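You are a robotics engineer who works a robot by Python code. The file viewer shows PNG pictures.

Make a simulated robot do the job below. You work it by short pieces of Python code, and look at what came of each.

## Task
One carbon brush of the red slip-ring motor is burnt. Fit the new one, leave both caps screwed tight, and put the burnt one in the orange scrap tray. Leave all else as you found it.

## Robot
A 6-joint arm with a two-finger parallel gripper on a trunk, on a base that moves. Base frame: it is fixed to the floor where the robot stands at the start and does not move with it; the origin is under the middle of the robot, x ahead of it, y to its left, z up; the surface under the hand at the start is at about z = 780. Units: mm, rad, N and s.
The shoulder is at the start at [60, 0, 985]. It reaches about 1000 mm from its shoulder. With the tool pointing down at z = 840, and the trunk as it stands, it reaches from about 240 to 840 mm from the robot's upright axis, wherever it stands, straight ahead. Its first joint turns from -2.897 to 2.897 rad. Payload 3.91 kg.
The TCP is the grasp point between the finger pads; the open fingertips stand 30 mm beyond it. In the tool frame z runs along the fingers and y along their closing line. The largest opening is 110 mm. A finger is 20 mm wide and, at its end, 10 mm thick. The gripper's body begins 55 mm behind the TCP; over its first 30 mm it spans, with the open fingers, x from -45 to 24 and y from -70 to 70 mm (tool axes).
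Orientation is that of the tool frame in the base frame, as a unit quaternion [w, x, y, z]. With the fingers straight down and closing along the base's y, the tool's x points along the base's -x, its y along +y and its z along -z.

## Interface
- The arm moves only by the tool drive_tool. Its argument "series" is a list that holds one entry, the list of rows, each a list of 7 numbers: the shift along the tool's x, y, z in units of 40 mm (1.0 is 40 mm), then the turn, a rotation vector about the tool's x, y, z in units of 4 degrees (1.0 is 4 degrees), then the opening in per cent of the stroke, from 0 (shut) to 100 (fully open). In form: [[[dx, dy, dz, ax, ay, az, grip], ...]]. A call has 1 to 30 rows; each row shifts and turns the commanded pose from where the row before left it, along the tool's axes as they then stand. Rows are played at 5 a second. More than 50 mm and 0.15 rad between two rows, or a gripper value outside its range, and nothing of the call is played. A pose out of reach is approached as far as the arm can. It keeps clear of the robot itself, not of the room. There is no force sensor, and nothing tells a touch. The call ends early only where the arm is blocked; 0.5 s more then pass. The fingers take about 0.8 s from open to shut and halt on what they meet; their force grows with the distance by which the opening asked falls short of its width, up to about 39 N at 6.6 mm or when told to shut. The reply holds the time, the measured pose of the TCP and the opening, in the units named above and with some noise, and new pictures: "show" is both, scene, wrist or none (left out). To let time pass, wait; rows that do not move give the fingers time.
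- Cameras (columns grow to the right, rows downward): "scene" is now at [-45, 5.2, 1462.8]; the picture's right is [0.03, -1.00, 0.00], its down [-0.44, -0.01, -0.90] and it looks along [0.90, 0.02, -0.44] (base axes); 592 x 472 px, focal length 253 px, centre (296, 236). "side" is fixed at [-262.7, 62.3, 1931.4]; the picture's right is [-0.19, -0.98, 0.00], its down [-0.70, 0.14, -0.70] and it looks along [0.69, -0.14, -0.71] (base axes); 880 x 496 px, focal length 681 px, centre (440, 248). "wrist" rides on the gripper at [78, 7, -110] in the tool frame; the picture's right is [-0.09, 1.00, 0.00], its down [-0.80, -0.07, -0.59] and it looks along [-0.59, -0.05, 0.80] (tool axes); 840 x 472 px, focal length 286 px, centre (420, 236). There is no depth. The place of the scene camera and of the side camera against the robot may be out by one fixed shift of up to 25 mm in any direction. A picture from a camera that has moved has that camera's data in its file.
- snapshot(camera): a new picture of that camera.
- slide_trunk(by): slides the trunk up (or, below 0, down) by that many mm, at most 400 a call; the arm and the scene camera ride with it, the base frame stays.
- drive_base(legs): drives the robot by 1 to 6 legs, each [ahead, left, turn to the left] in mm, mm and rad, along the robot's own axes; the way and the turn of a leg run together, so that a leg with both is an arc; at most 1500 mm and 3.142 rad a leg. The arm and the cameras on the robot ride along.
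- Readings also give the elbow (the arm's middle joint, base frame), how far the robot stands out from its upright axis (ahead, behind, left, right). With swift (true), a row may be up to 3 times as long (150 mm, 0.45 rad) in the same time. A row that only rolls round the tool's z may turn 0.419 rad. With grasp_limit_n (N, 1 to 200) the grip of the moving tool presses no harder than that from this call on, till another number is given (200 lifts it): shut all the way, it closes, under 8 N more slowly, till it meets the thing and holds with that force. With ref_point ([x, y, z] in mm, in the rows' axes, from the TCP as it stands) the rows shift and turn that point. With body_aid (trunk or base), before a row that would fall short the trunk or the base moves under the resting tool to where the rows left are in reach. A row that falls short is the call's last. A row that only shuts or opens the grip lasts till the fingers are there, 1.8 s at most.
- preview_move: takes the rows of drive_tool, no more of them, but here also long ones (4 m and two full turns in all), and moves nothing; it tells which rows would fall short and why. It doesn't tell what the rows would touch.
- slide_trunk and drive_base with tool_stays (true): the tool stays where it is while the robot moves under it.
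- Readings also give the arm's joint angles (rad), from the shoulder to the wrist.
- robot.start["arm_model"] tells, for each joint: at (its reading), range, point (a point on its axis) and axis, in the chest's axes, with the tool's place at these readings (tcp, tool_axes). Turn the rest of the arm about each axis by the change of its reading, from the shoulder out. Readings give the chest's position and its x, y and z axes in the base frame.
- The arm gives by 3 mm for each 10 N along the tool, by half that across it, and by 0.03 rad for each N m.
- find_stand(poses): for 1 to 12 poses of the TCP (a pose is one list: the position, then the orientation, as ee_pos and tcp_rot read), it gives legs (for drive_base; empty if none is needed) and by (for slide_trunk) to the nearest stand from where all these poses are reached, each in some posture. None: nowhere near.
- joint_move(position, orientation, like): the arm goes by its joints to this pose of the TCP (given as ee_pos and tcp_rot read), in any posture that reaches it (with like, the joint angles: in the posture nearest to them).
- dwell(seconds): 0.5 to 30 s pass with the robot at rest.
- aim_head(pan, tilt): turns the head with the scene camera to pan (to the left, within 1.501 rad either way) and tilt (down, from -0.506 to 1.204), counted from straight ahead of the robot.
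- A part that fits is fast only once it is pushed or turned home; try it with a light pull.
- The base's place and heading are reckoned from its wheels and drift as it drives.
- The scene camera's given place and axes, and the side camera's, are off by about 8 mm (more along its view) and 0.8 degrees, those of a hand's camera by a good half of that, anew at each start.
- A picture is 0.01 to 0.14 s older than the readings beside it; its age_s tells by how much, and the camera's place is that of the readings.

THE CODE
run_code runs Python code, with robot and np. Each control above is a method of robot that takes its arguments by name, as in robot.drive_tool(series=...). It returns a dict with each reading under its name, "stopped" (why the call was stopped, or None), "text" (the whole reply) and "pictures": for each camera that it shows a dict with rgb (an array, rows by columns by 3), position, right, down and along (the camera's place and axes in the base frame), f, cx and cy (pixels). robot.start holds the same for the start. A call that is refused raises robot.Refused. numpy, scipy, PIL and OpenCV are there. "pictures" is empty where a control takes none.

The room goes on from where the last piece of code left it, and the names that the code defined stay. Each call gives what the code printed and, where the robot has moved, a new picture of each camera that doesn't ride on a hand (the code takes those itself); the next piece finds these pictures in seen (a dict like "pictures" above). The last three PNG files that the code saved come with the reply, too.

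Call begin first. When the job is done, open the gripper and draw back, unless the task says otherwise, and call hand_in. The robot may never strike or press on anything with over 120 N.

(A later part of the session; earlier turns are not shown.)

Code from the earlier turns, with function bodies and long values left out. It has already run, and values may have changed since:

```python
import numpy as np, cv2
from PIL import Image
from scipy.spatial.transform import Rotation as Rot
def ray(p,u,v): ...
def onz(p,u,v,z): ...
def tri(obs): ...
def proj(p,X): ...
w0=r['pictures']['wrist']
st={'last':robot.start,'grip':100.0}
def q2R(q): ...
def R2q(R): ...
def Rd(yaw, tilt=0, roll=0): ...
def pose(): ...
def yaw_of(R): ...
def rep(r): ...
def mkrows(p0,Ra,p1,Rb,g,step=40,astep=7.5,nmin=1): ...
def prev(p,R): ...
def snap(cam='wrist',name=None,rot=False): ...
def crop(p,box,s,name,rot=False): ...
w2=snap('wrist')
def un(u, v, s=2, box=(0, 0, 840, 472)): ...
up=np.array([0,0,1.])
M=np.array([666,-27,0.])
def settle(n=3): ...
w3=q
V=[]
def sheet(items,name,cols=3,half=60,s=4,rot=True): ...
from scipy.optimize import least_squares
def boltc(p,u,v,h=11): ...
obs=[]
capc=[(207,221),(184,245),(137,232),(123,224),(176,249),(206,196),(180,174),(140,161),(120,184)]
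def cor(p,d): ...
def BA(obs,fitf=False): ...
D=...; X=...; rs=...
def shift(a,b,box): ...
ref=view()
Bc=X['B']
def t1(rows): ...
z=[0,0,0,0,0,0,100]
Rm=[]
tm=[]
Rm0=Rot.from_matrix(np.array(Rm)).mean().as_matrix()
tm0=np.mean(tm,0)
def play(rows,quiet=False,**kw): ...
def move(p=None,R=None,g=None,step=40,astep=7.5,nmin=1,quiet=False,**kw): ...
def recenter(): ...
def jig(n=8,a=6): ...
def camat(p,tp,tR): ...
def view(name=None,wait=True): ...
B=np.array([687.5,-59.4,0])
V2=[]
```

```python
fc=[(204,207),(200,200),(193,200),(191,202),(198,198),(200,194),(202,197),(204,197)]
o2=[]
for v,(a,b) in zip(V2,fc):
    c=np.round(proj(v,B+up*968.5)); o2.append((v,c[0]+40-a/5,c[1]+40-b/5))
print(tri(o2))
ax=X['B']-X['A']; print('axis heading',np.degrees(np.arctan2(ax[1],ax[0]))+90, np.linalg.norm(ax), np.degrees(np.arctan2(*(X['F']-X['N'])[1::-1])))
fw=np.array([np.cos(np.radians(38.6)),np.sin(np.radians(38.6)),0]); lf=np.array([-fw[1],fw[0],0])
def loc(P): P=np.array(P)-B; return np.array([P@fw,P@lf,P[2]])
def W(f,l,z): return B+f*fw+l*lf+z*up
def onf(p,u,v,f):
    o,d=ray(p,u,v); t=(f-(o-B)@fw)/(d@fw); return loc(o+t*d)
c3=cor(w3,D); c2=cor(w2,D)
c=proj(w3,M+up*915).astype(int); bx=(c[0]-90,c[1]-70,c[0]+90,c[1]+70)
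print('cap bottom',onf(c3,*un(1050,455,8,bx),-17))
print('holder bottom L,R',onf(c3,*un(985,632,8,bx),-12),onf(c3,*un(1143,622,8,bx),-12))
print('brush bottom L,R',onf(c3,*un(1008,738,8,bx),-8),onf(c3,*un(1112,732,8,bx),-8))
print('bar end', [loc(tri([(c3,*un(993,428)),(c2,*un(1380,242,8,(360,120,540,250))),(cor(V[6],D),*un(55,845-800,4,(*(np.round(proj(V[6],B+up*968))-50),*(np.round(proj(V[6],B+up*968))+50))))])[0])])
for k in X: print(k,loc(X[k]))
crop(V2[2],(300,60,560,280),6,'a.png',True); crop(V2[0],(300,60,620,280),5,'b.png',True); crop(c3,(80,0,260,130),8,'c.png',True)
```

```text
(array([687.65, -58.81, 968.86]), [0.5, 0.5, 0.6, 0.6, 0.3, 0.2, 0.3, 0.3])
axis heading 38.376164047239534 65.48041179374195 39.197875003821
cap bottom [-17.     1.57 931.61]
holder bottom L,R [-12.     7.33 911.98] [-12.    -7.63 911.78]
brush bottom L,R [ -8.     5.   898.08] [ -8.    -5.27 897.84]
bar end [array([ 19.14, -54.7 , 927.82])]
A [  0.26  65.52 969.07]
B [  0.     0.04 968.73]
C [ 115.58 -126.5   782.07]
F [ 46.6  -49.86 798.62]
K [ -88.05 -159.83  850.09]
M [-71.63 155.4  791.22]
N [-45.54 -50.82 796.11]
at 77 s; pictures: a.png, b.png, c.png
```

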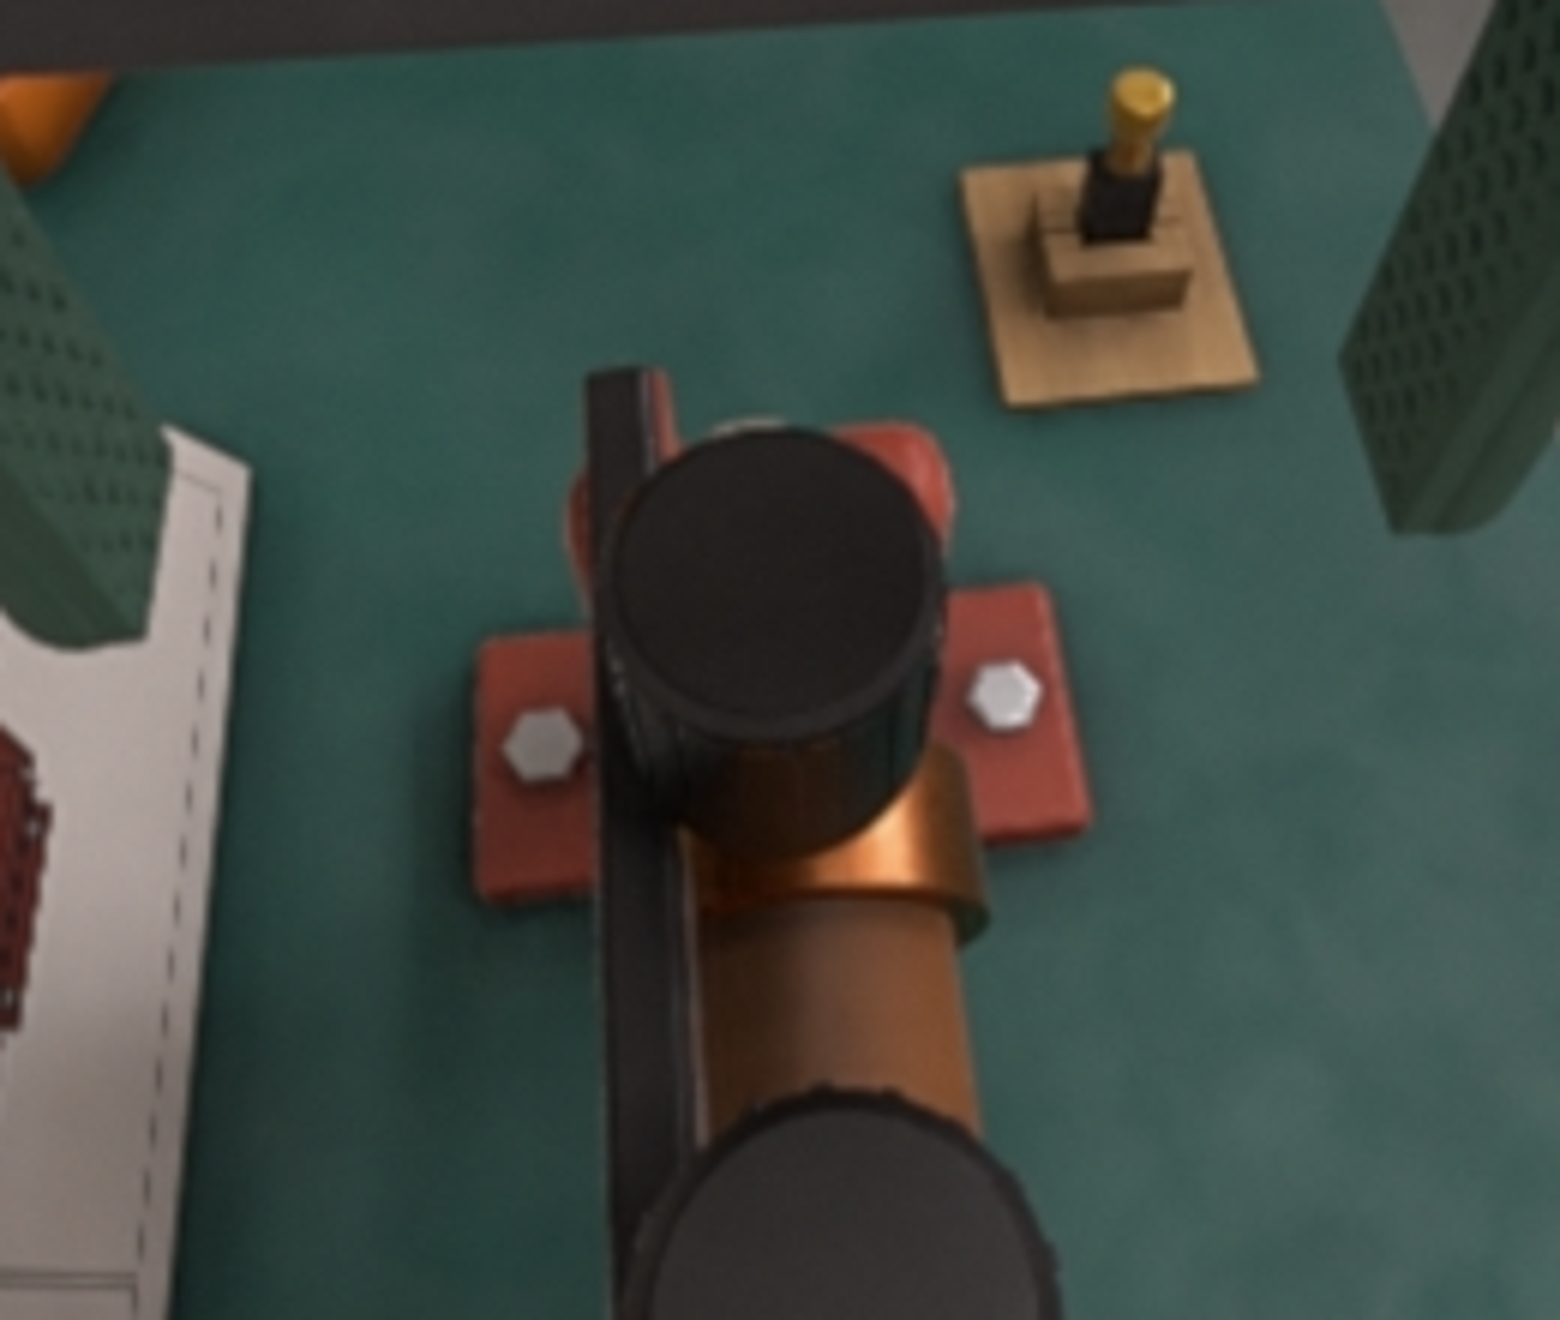

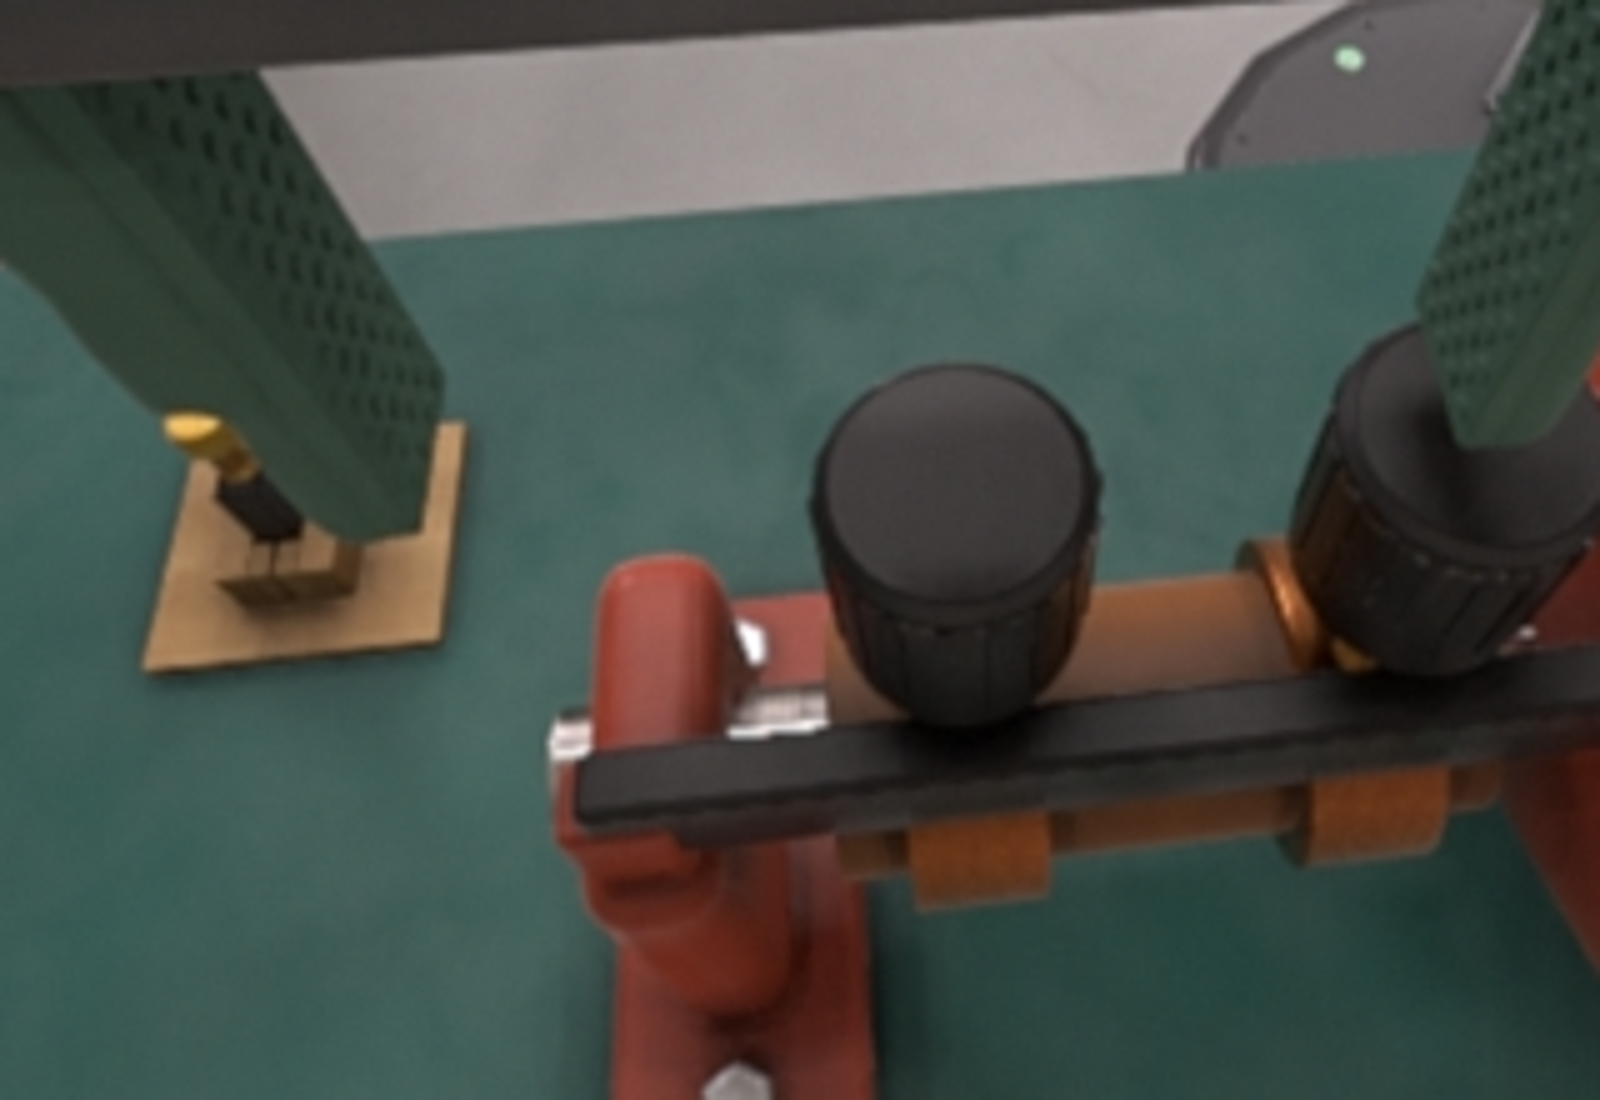

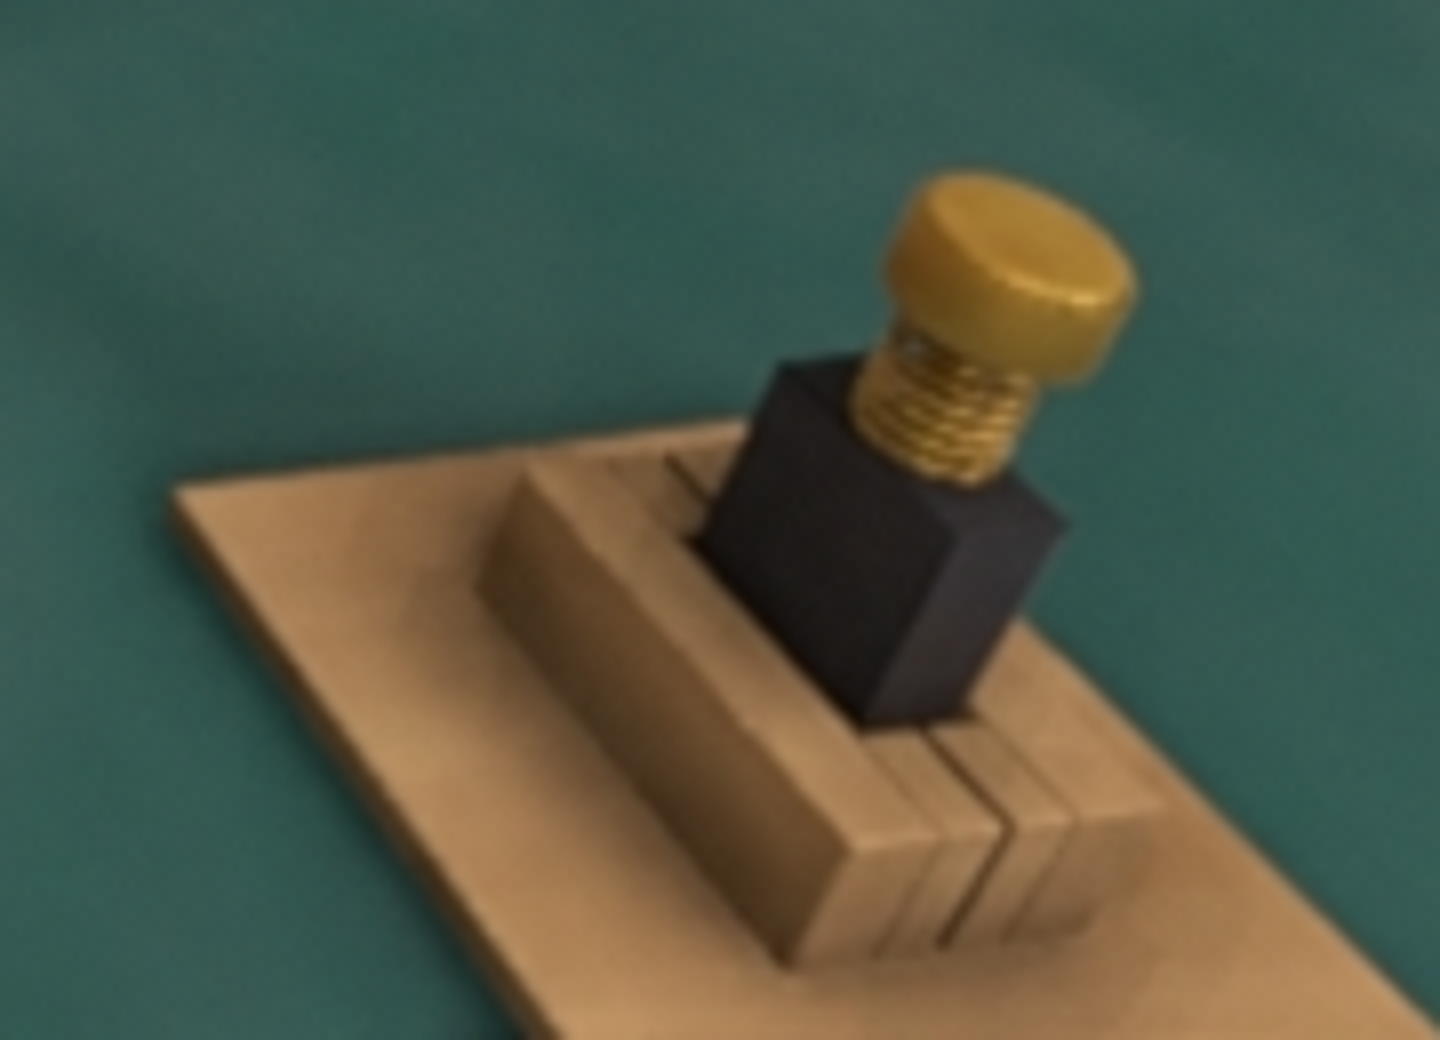

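```python
B=np.array([687.6,-59.0,0])
def tcam():
    p=dict(cx=420.,cy=236.,f=286.); return cor(camat(p,np.zeros(3),np.eye(3)),D)
TC=tcam()
def ony(p,u,v,y):
    o,d=ray(p,u,v); return o+d*(y-o[1])/d[1]
for uv,y in [((607,598),55),((617,535),55),((1026,560),-55),((1007,502),-55)]:
    print(ony(TC,*un(*uv),y))
move(B+up*1015,Rd(0),g=44,astep=8.2)
move(B+up*1015,Rd(-160),astep=8.2)
move(B+up*1003,step=15)
v=view(); crop(v,(280,80,600,320),4,'a.png',True)
move(B+up*971,step=8)
v=view(); crop(v,(280,80,600,320),4,'b.png',True)
```

```text
[11.42 55.   26.72]
[-7.09 55.   26.74]
[ 10.18 -55.    26.89]
[ -8.79 -55.    27.49]
t 81.9 pos [686.4, -59.0, 1014.4] yaw -0.0 err [-1.2  -0.   -0.6  -0.11  0.   -0.  ] w 48.6 J7 0.01 
t 86.4 pos [688.2, -60.2, 1014.0] yaw -160.2 err [ 0.6  -1.2  -1.    0.25 -0.07 -0.19] w 48.6 J7 2.803 
t 87.0 pos [687.0, -59.7, 1001.6] yaw -160.0 err [-0.6  -0.7  -1.4   0.25 -0.07  0.04] w 48.6 J7 2.8 
t 88.7 pos [687.2, -59.8, 969.9] yaw -160.0 err [-0.4  -0.8  -1.1   0.25 -0.07  0.04] w 48.6 J7 2.8
at 89 s; pictures: scene, side, a.png, b.png
```

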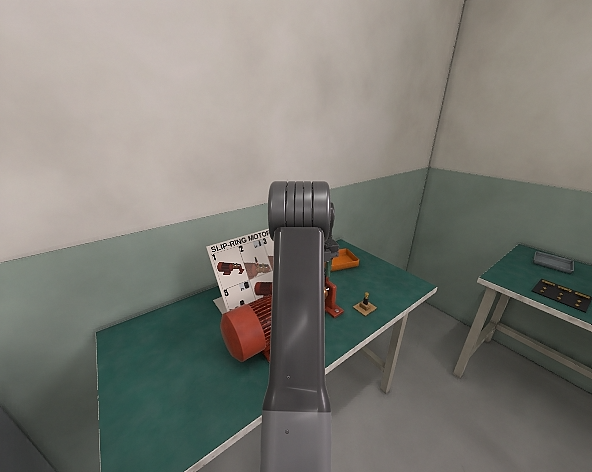

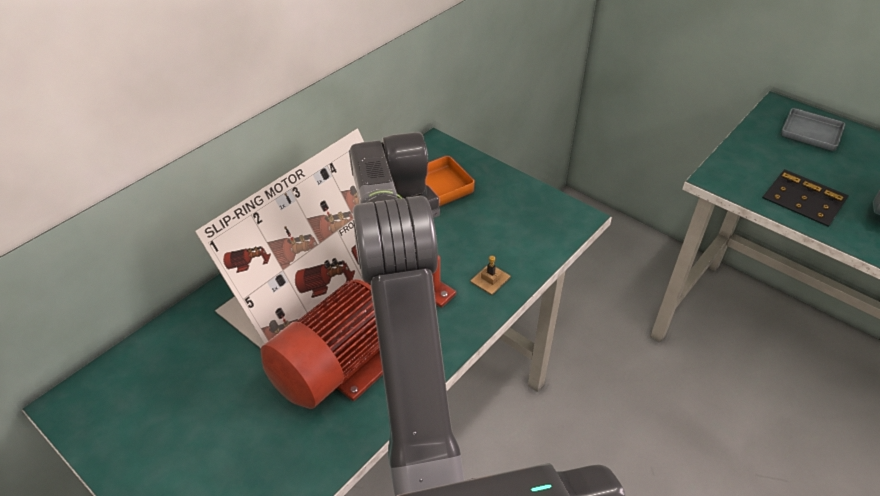

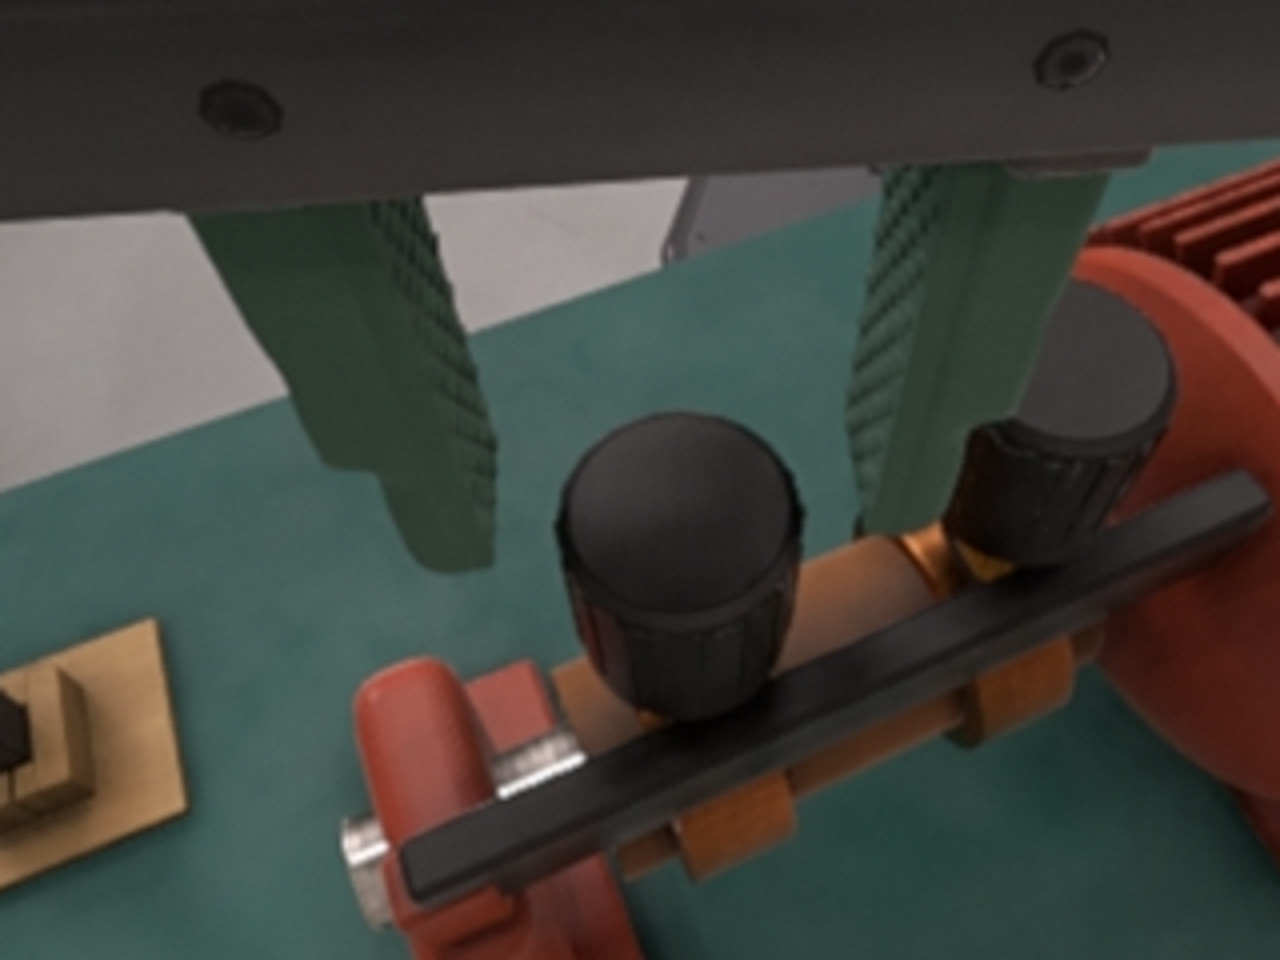

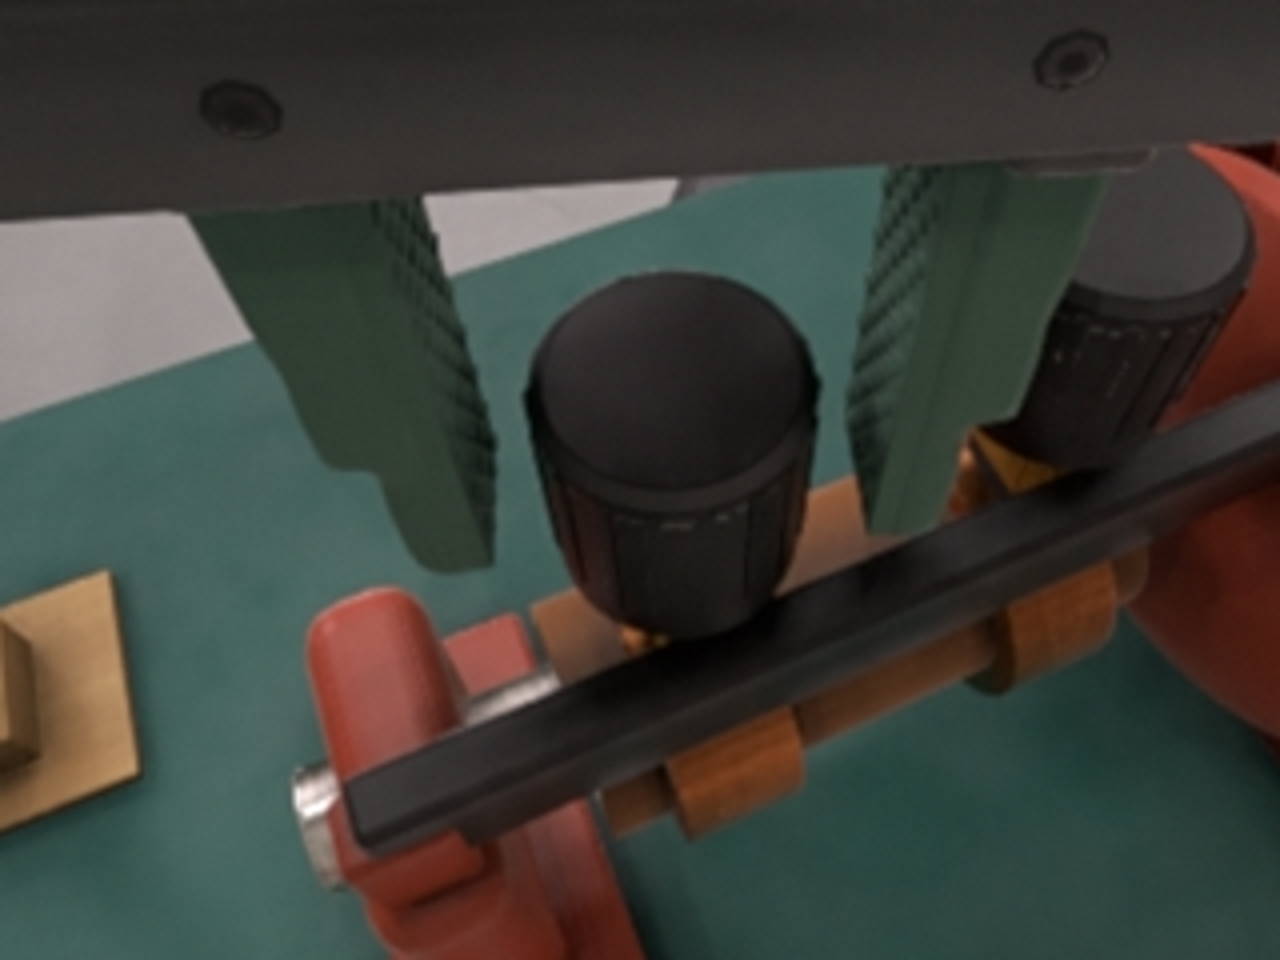

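```python
vB0=v
def grip(g,**kw):
    st['grip']=float(g); return play([[0,0,0,0,0,0,float(g)]]*2,**kw)
def turn(deg,dz=0,per=8,quiet=False):
    n=int(np.ceil(abs(deg)/per))
    return play([[0,0,-dz/n/40,0,0,-deg/n/4,st['grip']]]*n,quiet)
grip(0)
G=[view()]
for i in range(3):
    turn(20,0.15,per=4); G.append(view())
sheet([(g,(432,208)) for g in G],'a.png',half=70,s=4,cols=2)
```

```text
t 90.4 pos [687.1, -59.8, 969.4] yaw -160.0 err [-0.5  -0.8  -1.6   0.23  0.04  0.04] w 33.7 J7 2.798 
t 92.5 pos [687.0, -60.1, 969.5] yaw -140.2 err [-0.6  -1.1  -1.65  0.18  0.19 -0.23] w 33.7 J7 2.454 
t 94.4 pos [687.2, -60.3, 969.6] yaw -119.7 err [-0.4  -1.3  -1.7   0.2   0.11  0.26] w 33.7 J7 2.098 
t 96.2 pos [687.8, -60.1, 969.4] yaw -99.8 err [ 0.2  -1.1  -2.05  0.25  0.06  0.18] w 33.7 J7 1.751
at 97 s; pictures: scene, side, a.png
```

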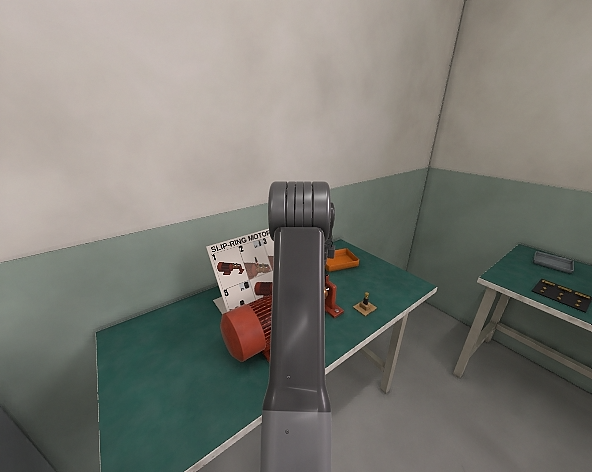

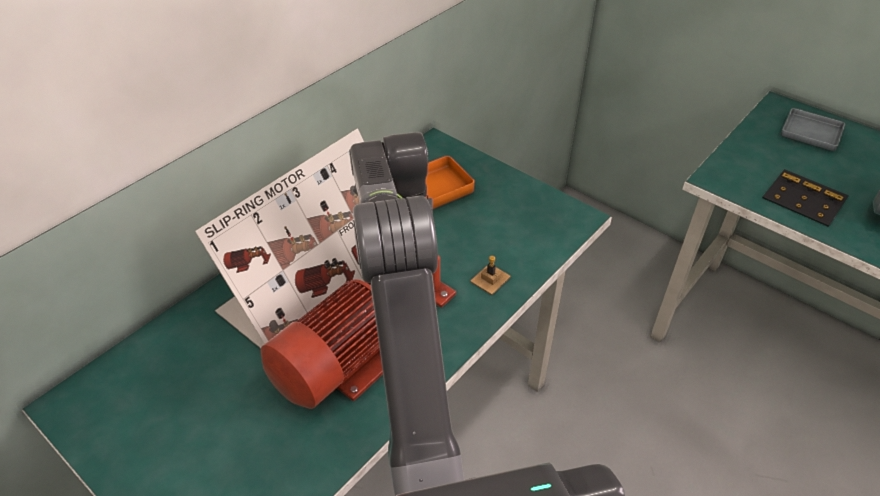

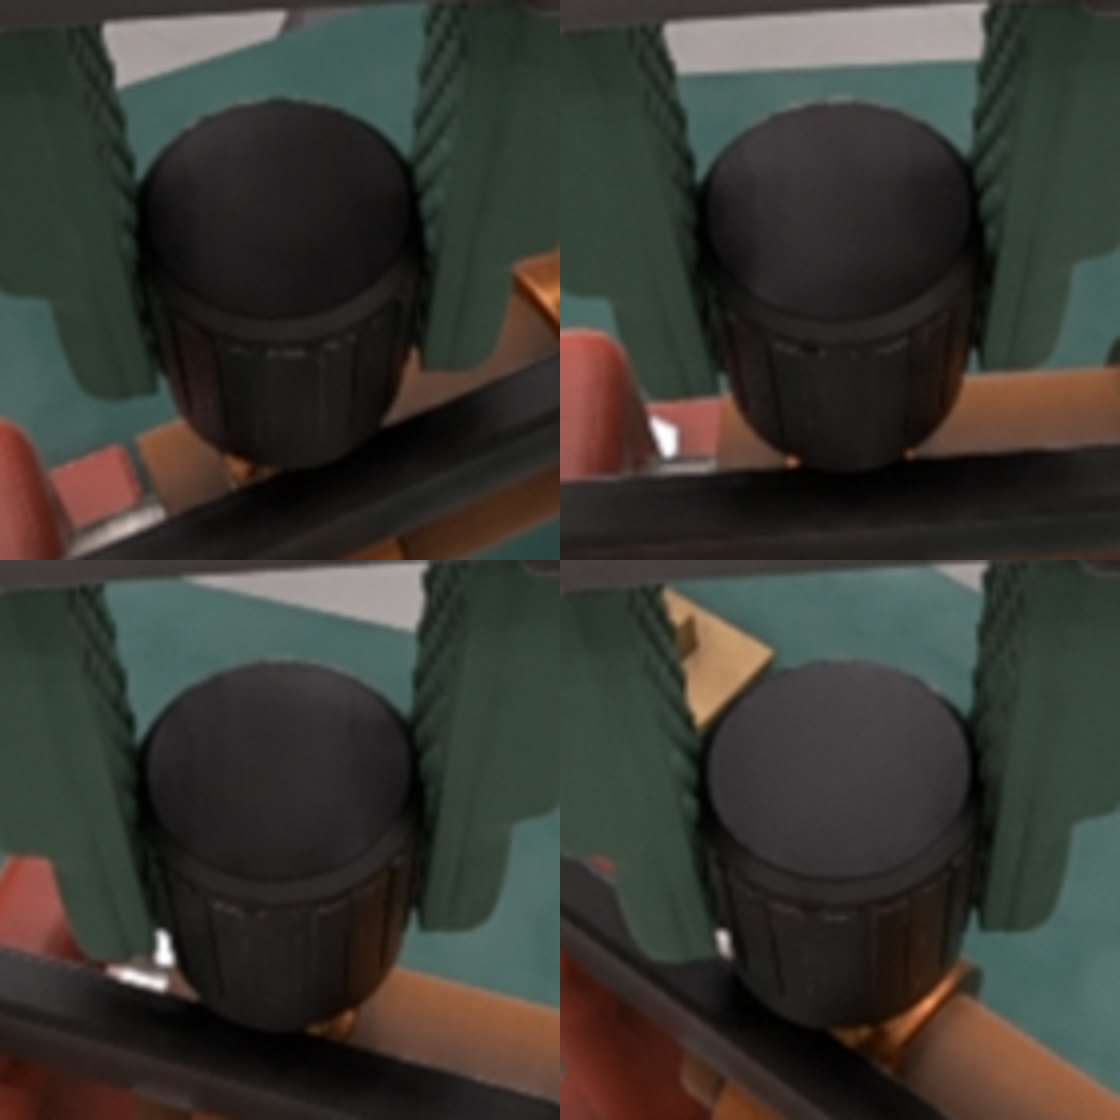

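```python
def projN(p,P):
    d=P-p['position'];z=d@p['along']
    return np.stack([p['cx']+p['f']*(d@p['right'])/z,p['cy']+p['f']*(d@p['down'])/z],-1)
def strip(v,z0=2,z1=36,rad=17):
    th=np.radians(np.arange(-60,60,0.2)); zz=np.arange(z0,z1,0.35)
    T,Z=np.meshgrid(th,zz); P=np.stack([rad*np.cos(T),-rad*np.sin(T),Z],-1)
    uv=projN(TC,P).astype(np.float32)-0.5
    g=cv2.remap(v['rgb'],uv[...,0],uv[...,1],cv2.INTER_CUBIC).astype(float).mean(2)
    g=g-cv2.GaussianBlur(g,(0,0),25)
    return np.clip(128+g*12,0,255).astype(np.uint8)
def strips(vs,name):
    Image.fromarray(np.vstack([np.vstack([strip(v),np.zeros((4,600),np.uint8)]) for v in vs])).save(name)
for d in (7,7,7,19,40):
    turn(d,d/360*3,per=5); G.append(view())
strips(G,'a.png')
```

```text
t 97.3 pos [688.0, -60.1, 969.5] yaw -93.1 err [ 0.4  -1.1  -2.01  0.09  0.24 -0.08] w 33.7 J7 1.632 
t 98.6 pos [688.1, -60.1, 969.5] yaw -85.8 err [ 0.5  -1.1  -2.07  0.07  0.25  0.21] w 33.7 J7 1.504 
t 99.8 pos [688.2, -60.1, 969.5] yaw -78.9 err [ 0.6  -1.1  -2.12 -0.02  0.16  0.12] w 33.7 J7 1.384 
t 101.5 pos [687.8, -59.3, 970.8] yaw -60.1 err [ 0.2  -0.3  -0.98 -0.14  0.21 -0.1 ] w 33.7 J7 1.059 
t 103.9 pos [688.2, -58.8, 971.0] yaw -20.0 err [ 0.6   0.2  -1.12 -0.13 -0.09 -0.04] w 33.7 J7 0.361
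at 104 s; pictures: scene, side, a.png
```

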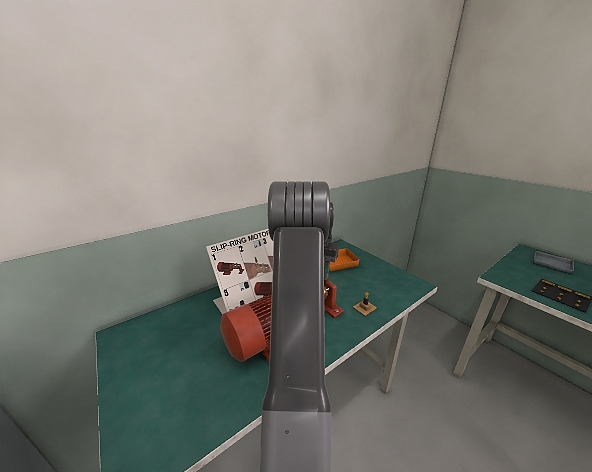

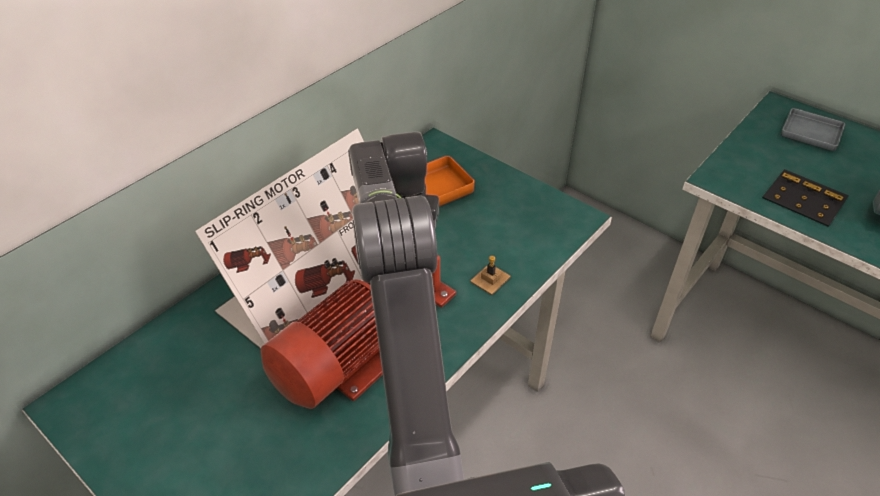

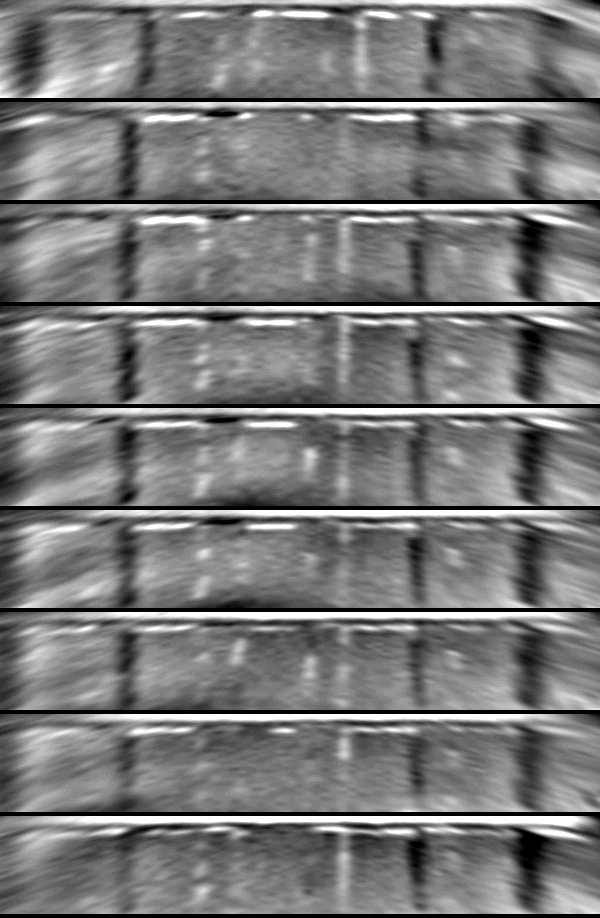

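```python
for d in (58,45,45,32):
    turn(d,d/360*3,per=6); G.append(view())
strips(G[-5:],'a.png')
crop(G[-4],(280,80,600,320),4,'b.png',True)
p0=st['cp'].copy()
move(p0+up*3); v1=view()
move(p0+up*6); v2=view()
print(shift(G[-1],v1,(500,60,620,160)),shift(G[-1],v1,(410,175,455,255)))
sheet([(g,(432,190)) for g in (G[-1],v1,v2)],'c.png',half=90,s=3,cols=3)
```

```text
t 106.8 pos [688.9, -58.9, 971.4] yaw 37.9 err [ 1.3   0.1  -1.2  -0.07 -0.15 -0.08] w 33.7 J7 -0.649 
t 109.4 pos [687.6, -58.3, 970.6] yaw 83.2 err [ 0.    0.7  -2.37  0.14 -0.33  0.19] w 33.7 J7 -1.442 
t 111.8 pos [688.1, -58.4, 970.9] yaw 127.9 err [ 0.5   0.6  -2.45  0.31 -0.15 -0.1 ] w 33.7 J7 -2.225 
t 113.8 pos [687.8, -58.8, 971.1] yaw 160.0 err [ 0.2   0.2  -2.52  0.4   0.28 -0.04] w 33.7 J7 -2.786 
t 114.6 pos [687.8, -58.8, 971.1] yaw 160.1 err [ 0.2   0.2  -5.52  0.42  0.39  0.08] w 33.7 J7 -2.787 
t 115.5 pos [687.8, -58.8, 971.1] yaw 160.1 err [ 0.2   0.2  -8.52  0.42  0.39  0.08] w 33.7 J7 -2.787 
[-0.07 -0.29] [-0.11  0.  ]
at 116 s; pictures: scene, side, a.png, b.png, c.png
```

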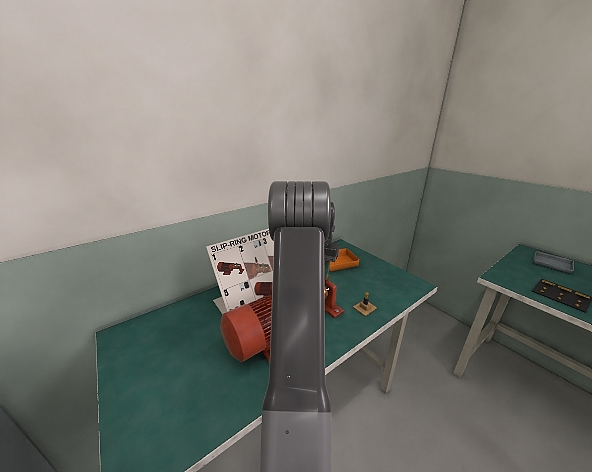

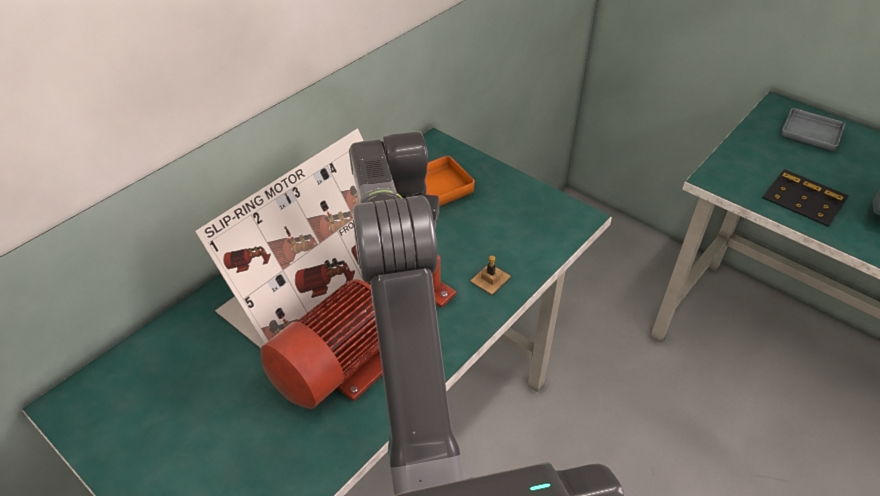

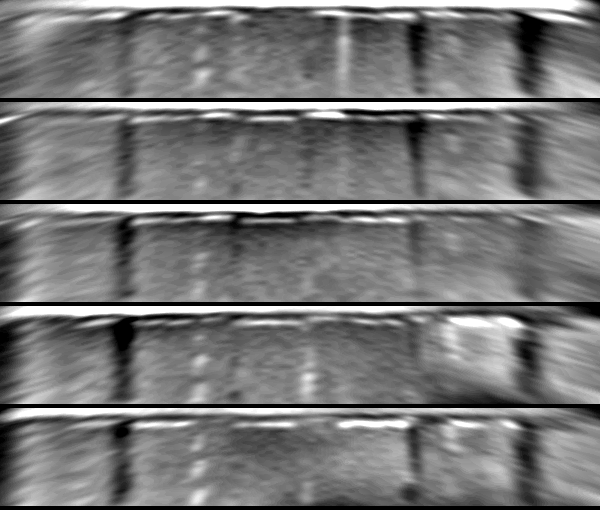

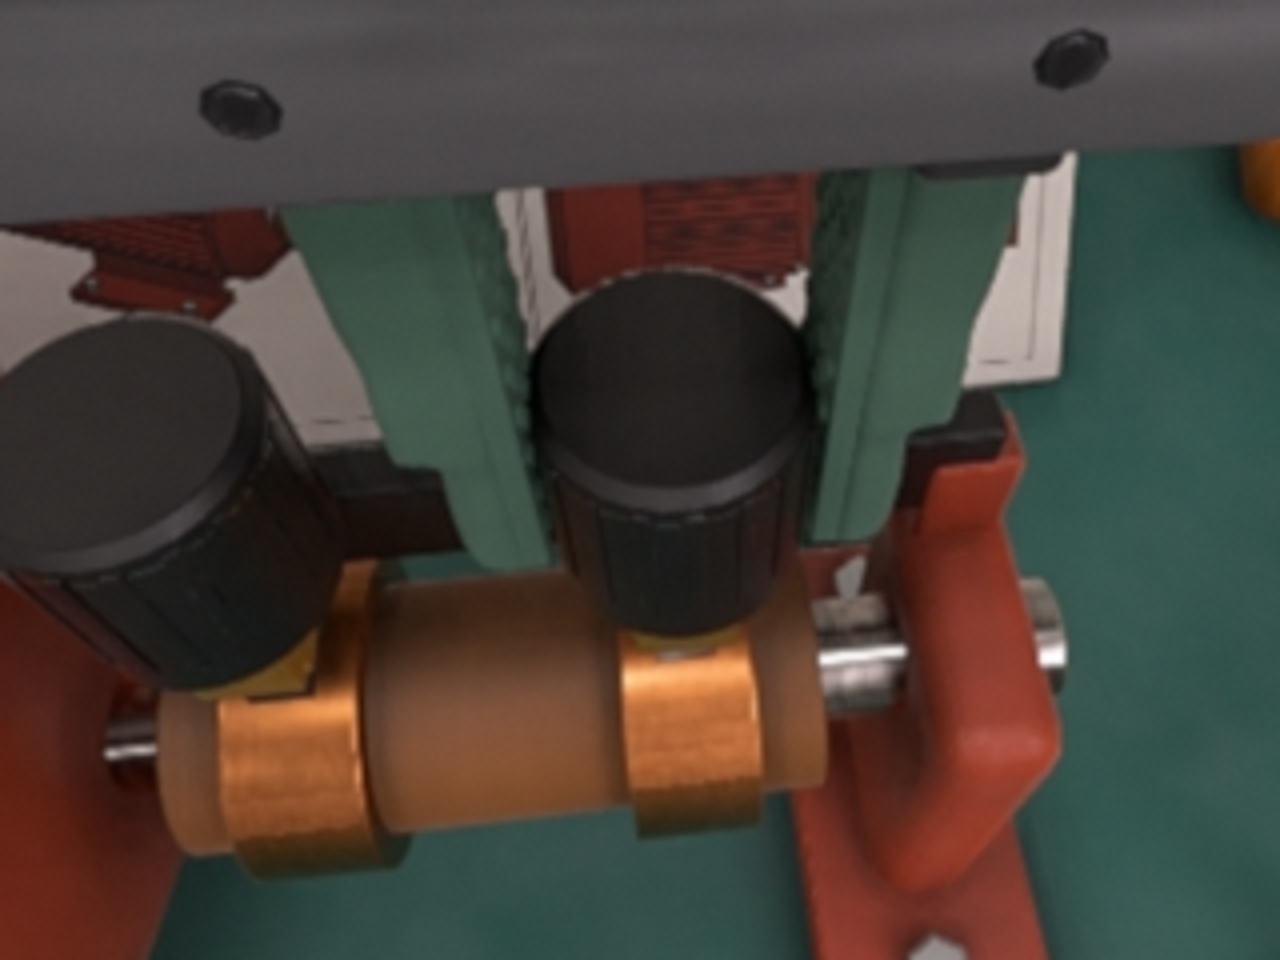

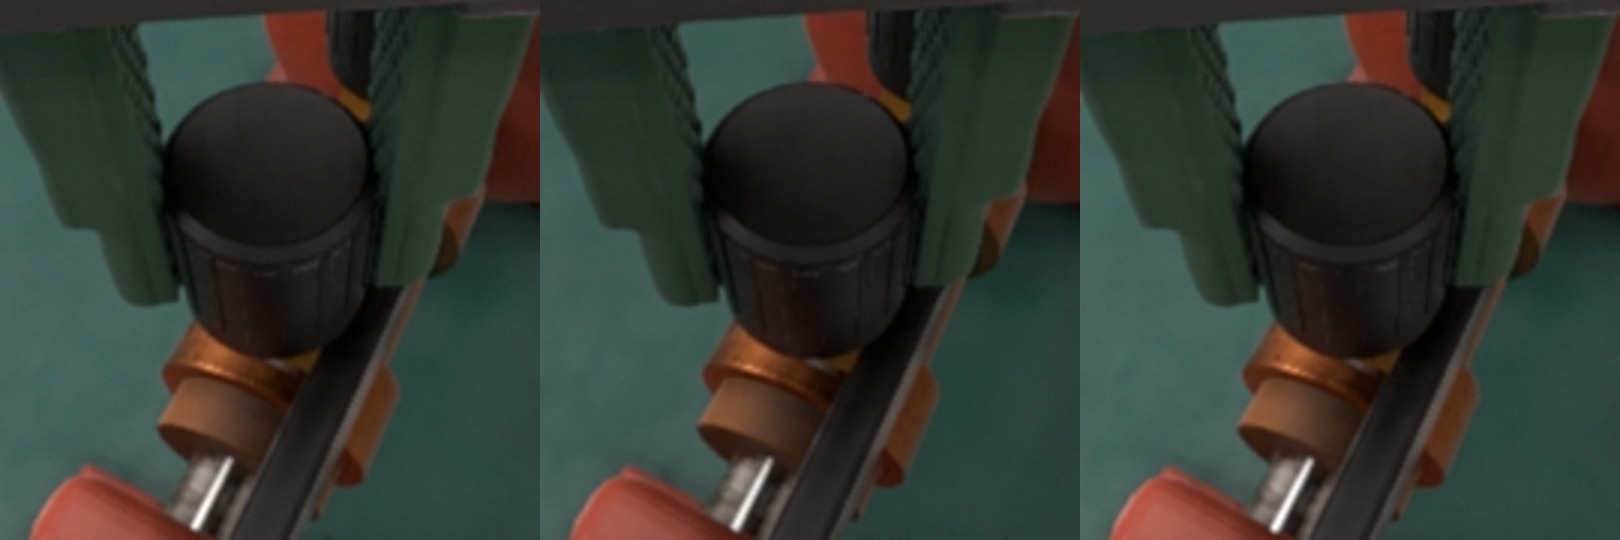

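```python
move(B+up*972.5)
grip(38)
turn(-320,per=16)
grip(0)
G2=[view()]
move(B+up*974.5)
for i in range(16):
    r=turn(20,20/360*2,per=5); G2.append(view())
    if st['log'][-1][2]>-0.9 and i>0: pass
    if i==7: break
strips(G2,'a.png')
```

```text
t 116.5 pos [687.8, -58.8, 971.1] yaw 160.0 err [ 0.2   0.2  -1.4   0.44  0.5  -0.04] w 33.7 J7 -2.787 
t 117.5 pos [686.6, -58.6, 970.6] yaw 160.1 err [-1.    0.4  -1.9  -0.13 -0.09  0.08] w 41.4 J7 -2.784 
t 121.9 pos [686.1, -58.5, 970.6] yaw -160.0 err [-1.5   0.5  -1.9   0.45  0.08  0.04] w 41.4 J7 2.798 
t 122.8 pos [687.2, -58.5, 970.6] yaw -160.1 err [-0.4   0.5  -1.9  -0.02  0.11 -0.08] w 34.1 J7 2.805 
t 123.7 pos [687.2, -58.5, 970.6] yaw -160.1 err [-0.4   0.5  -3.9  -0.02  0.11 -0.08] w 34.1 J7 2.805 
t 124.9 pos [687.3, -58.7, 970.8] yaw -139.9 err [-0.3   0.3  -3.81 -0.15  0.07  0.13] w 34.1 J7 2.454 
t 126.5 pos [687.5, -58.9, 970.9] yaw -120.2 err [-0.1   0.1  -3.82 -0.16  0.04 -0.16] w 34.1 J7 2.107 
t 128.1 pos [687.8, -59.7, 970.8] yaw -100.1 err [ 0.2  -0.7  -4.03 -0.16  0.01 -0.07] w 34.1 J7 1.758 
t 129.7 pos [688.0, -59.7, 970.9] yaw -79.9 err [ 0.4  -0.7  -4.04 -0.09  0.07  0.14] w 34.1 J7 1.403 
t 131.3 pos [688.2, -59.7, 971.0] yaw -60.0 err [ 0.6  -0.7  -4.06 -0.11 -0.2  -0.  ] w 34.1 J7 1.056 
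t 132.9 pos [688.3, -59.5, 971.1] yaw -40.1 err [ 0.7  -0.5  -4.07 -0.08 -0.22 -0.13] w 34.1 J7 0.709 
t 134.5 pos [688.7, -60.3, 968.7] yaw -20.3 err [ 1.1  -1.3  -6.58 -0.04 -0.23 -0.28] w 34.1 J7 0.363 
t 136.2 pos [688.7, -60.0, 968.8] yaw -0.0 err [ 1.1  -1.   -6.59 -0.11 -0.23 -0.  ] w 34.1 J7 0.009
at 137 s; pictures: scene, side, a.png
```

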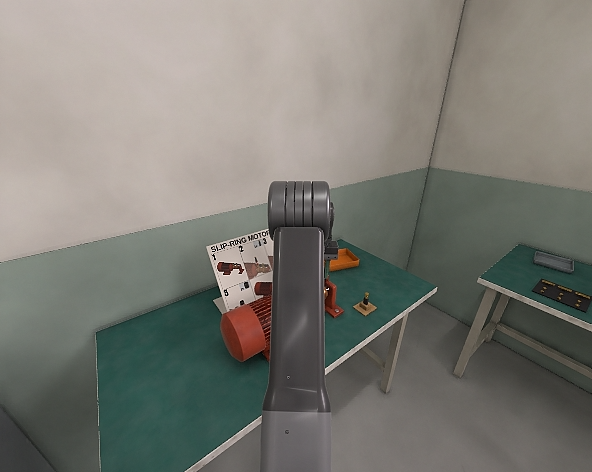

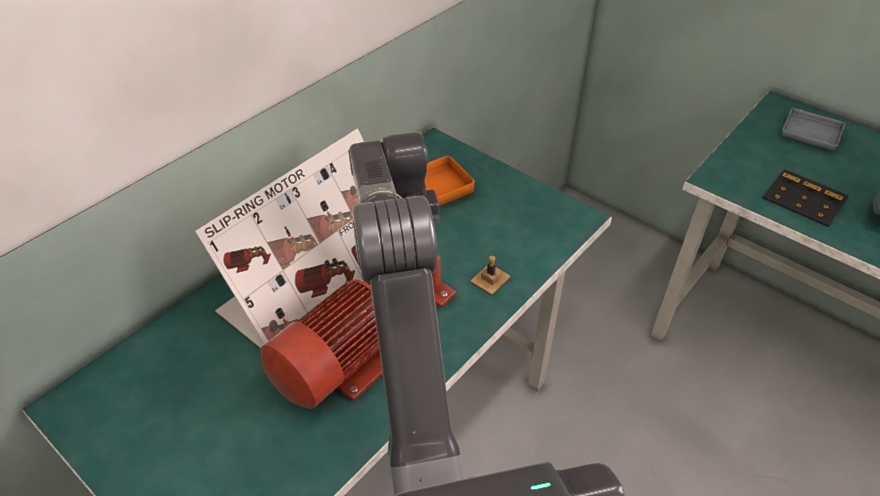

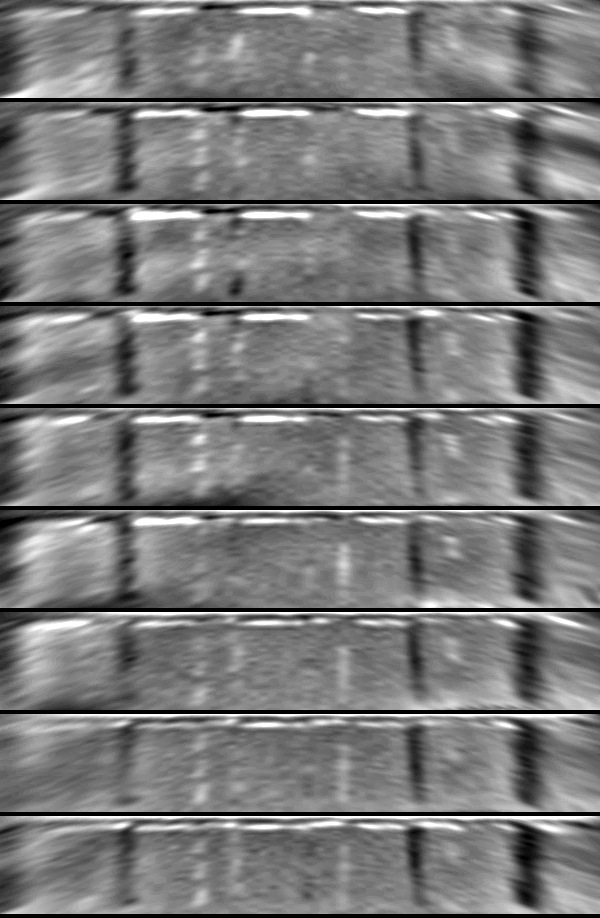

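```python
for d in (9,13,16.6):
    turn(d,d/360*2,per=5); G2.append(view())
p0=st['cp'].copy(); print(p0)
move(p0+up*3); v1=view()
print(shift(G2[-1],v1,(500,160,580,240)),shift(G2[-1],v1,(410,175,455,255)))
strips(G2[-4:]+[v1],'a.png')
sheet([(g,(470,190)) for g in (G[-4],G2[-1],v1)],'c.png',half=90,s=3,cols=3)
```

```text
t 137.4 pos [688.7, -59.9, 968.9] yaw 8.9 err [ 1.1  -0.9  -6.54  0.01 -0.11 -0.05] w 34.1 J7 -0.147 
t 138.8 pos [688.6, -59.8, 969.0] yaw 22.1 err [ 1.   -0.8  -6.51  0.04 -0.23  0.15] w 34.1 J7 -0.379 
t 140.3 pos [688.0, -58.8, 971.4] yaw 38.4 err [ 0.4   0.2  -4.2   0.08 -0.22 -0.17] w 34.1 J7 -0.661 
[687.6 -59.  975.6]
t 141.2 pos [688.1, -58.8, 971.5] yaw 38.5 err [ 0.5   0.2  -7.1   0.15 -0.07 -0.06] w 34.1 J7 -0.663 
[-0.01 -0.01] [-0.04  0.01]
at 142 s; pictures: scene, side, a.png, c.png
```

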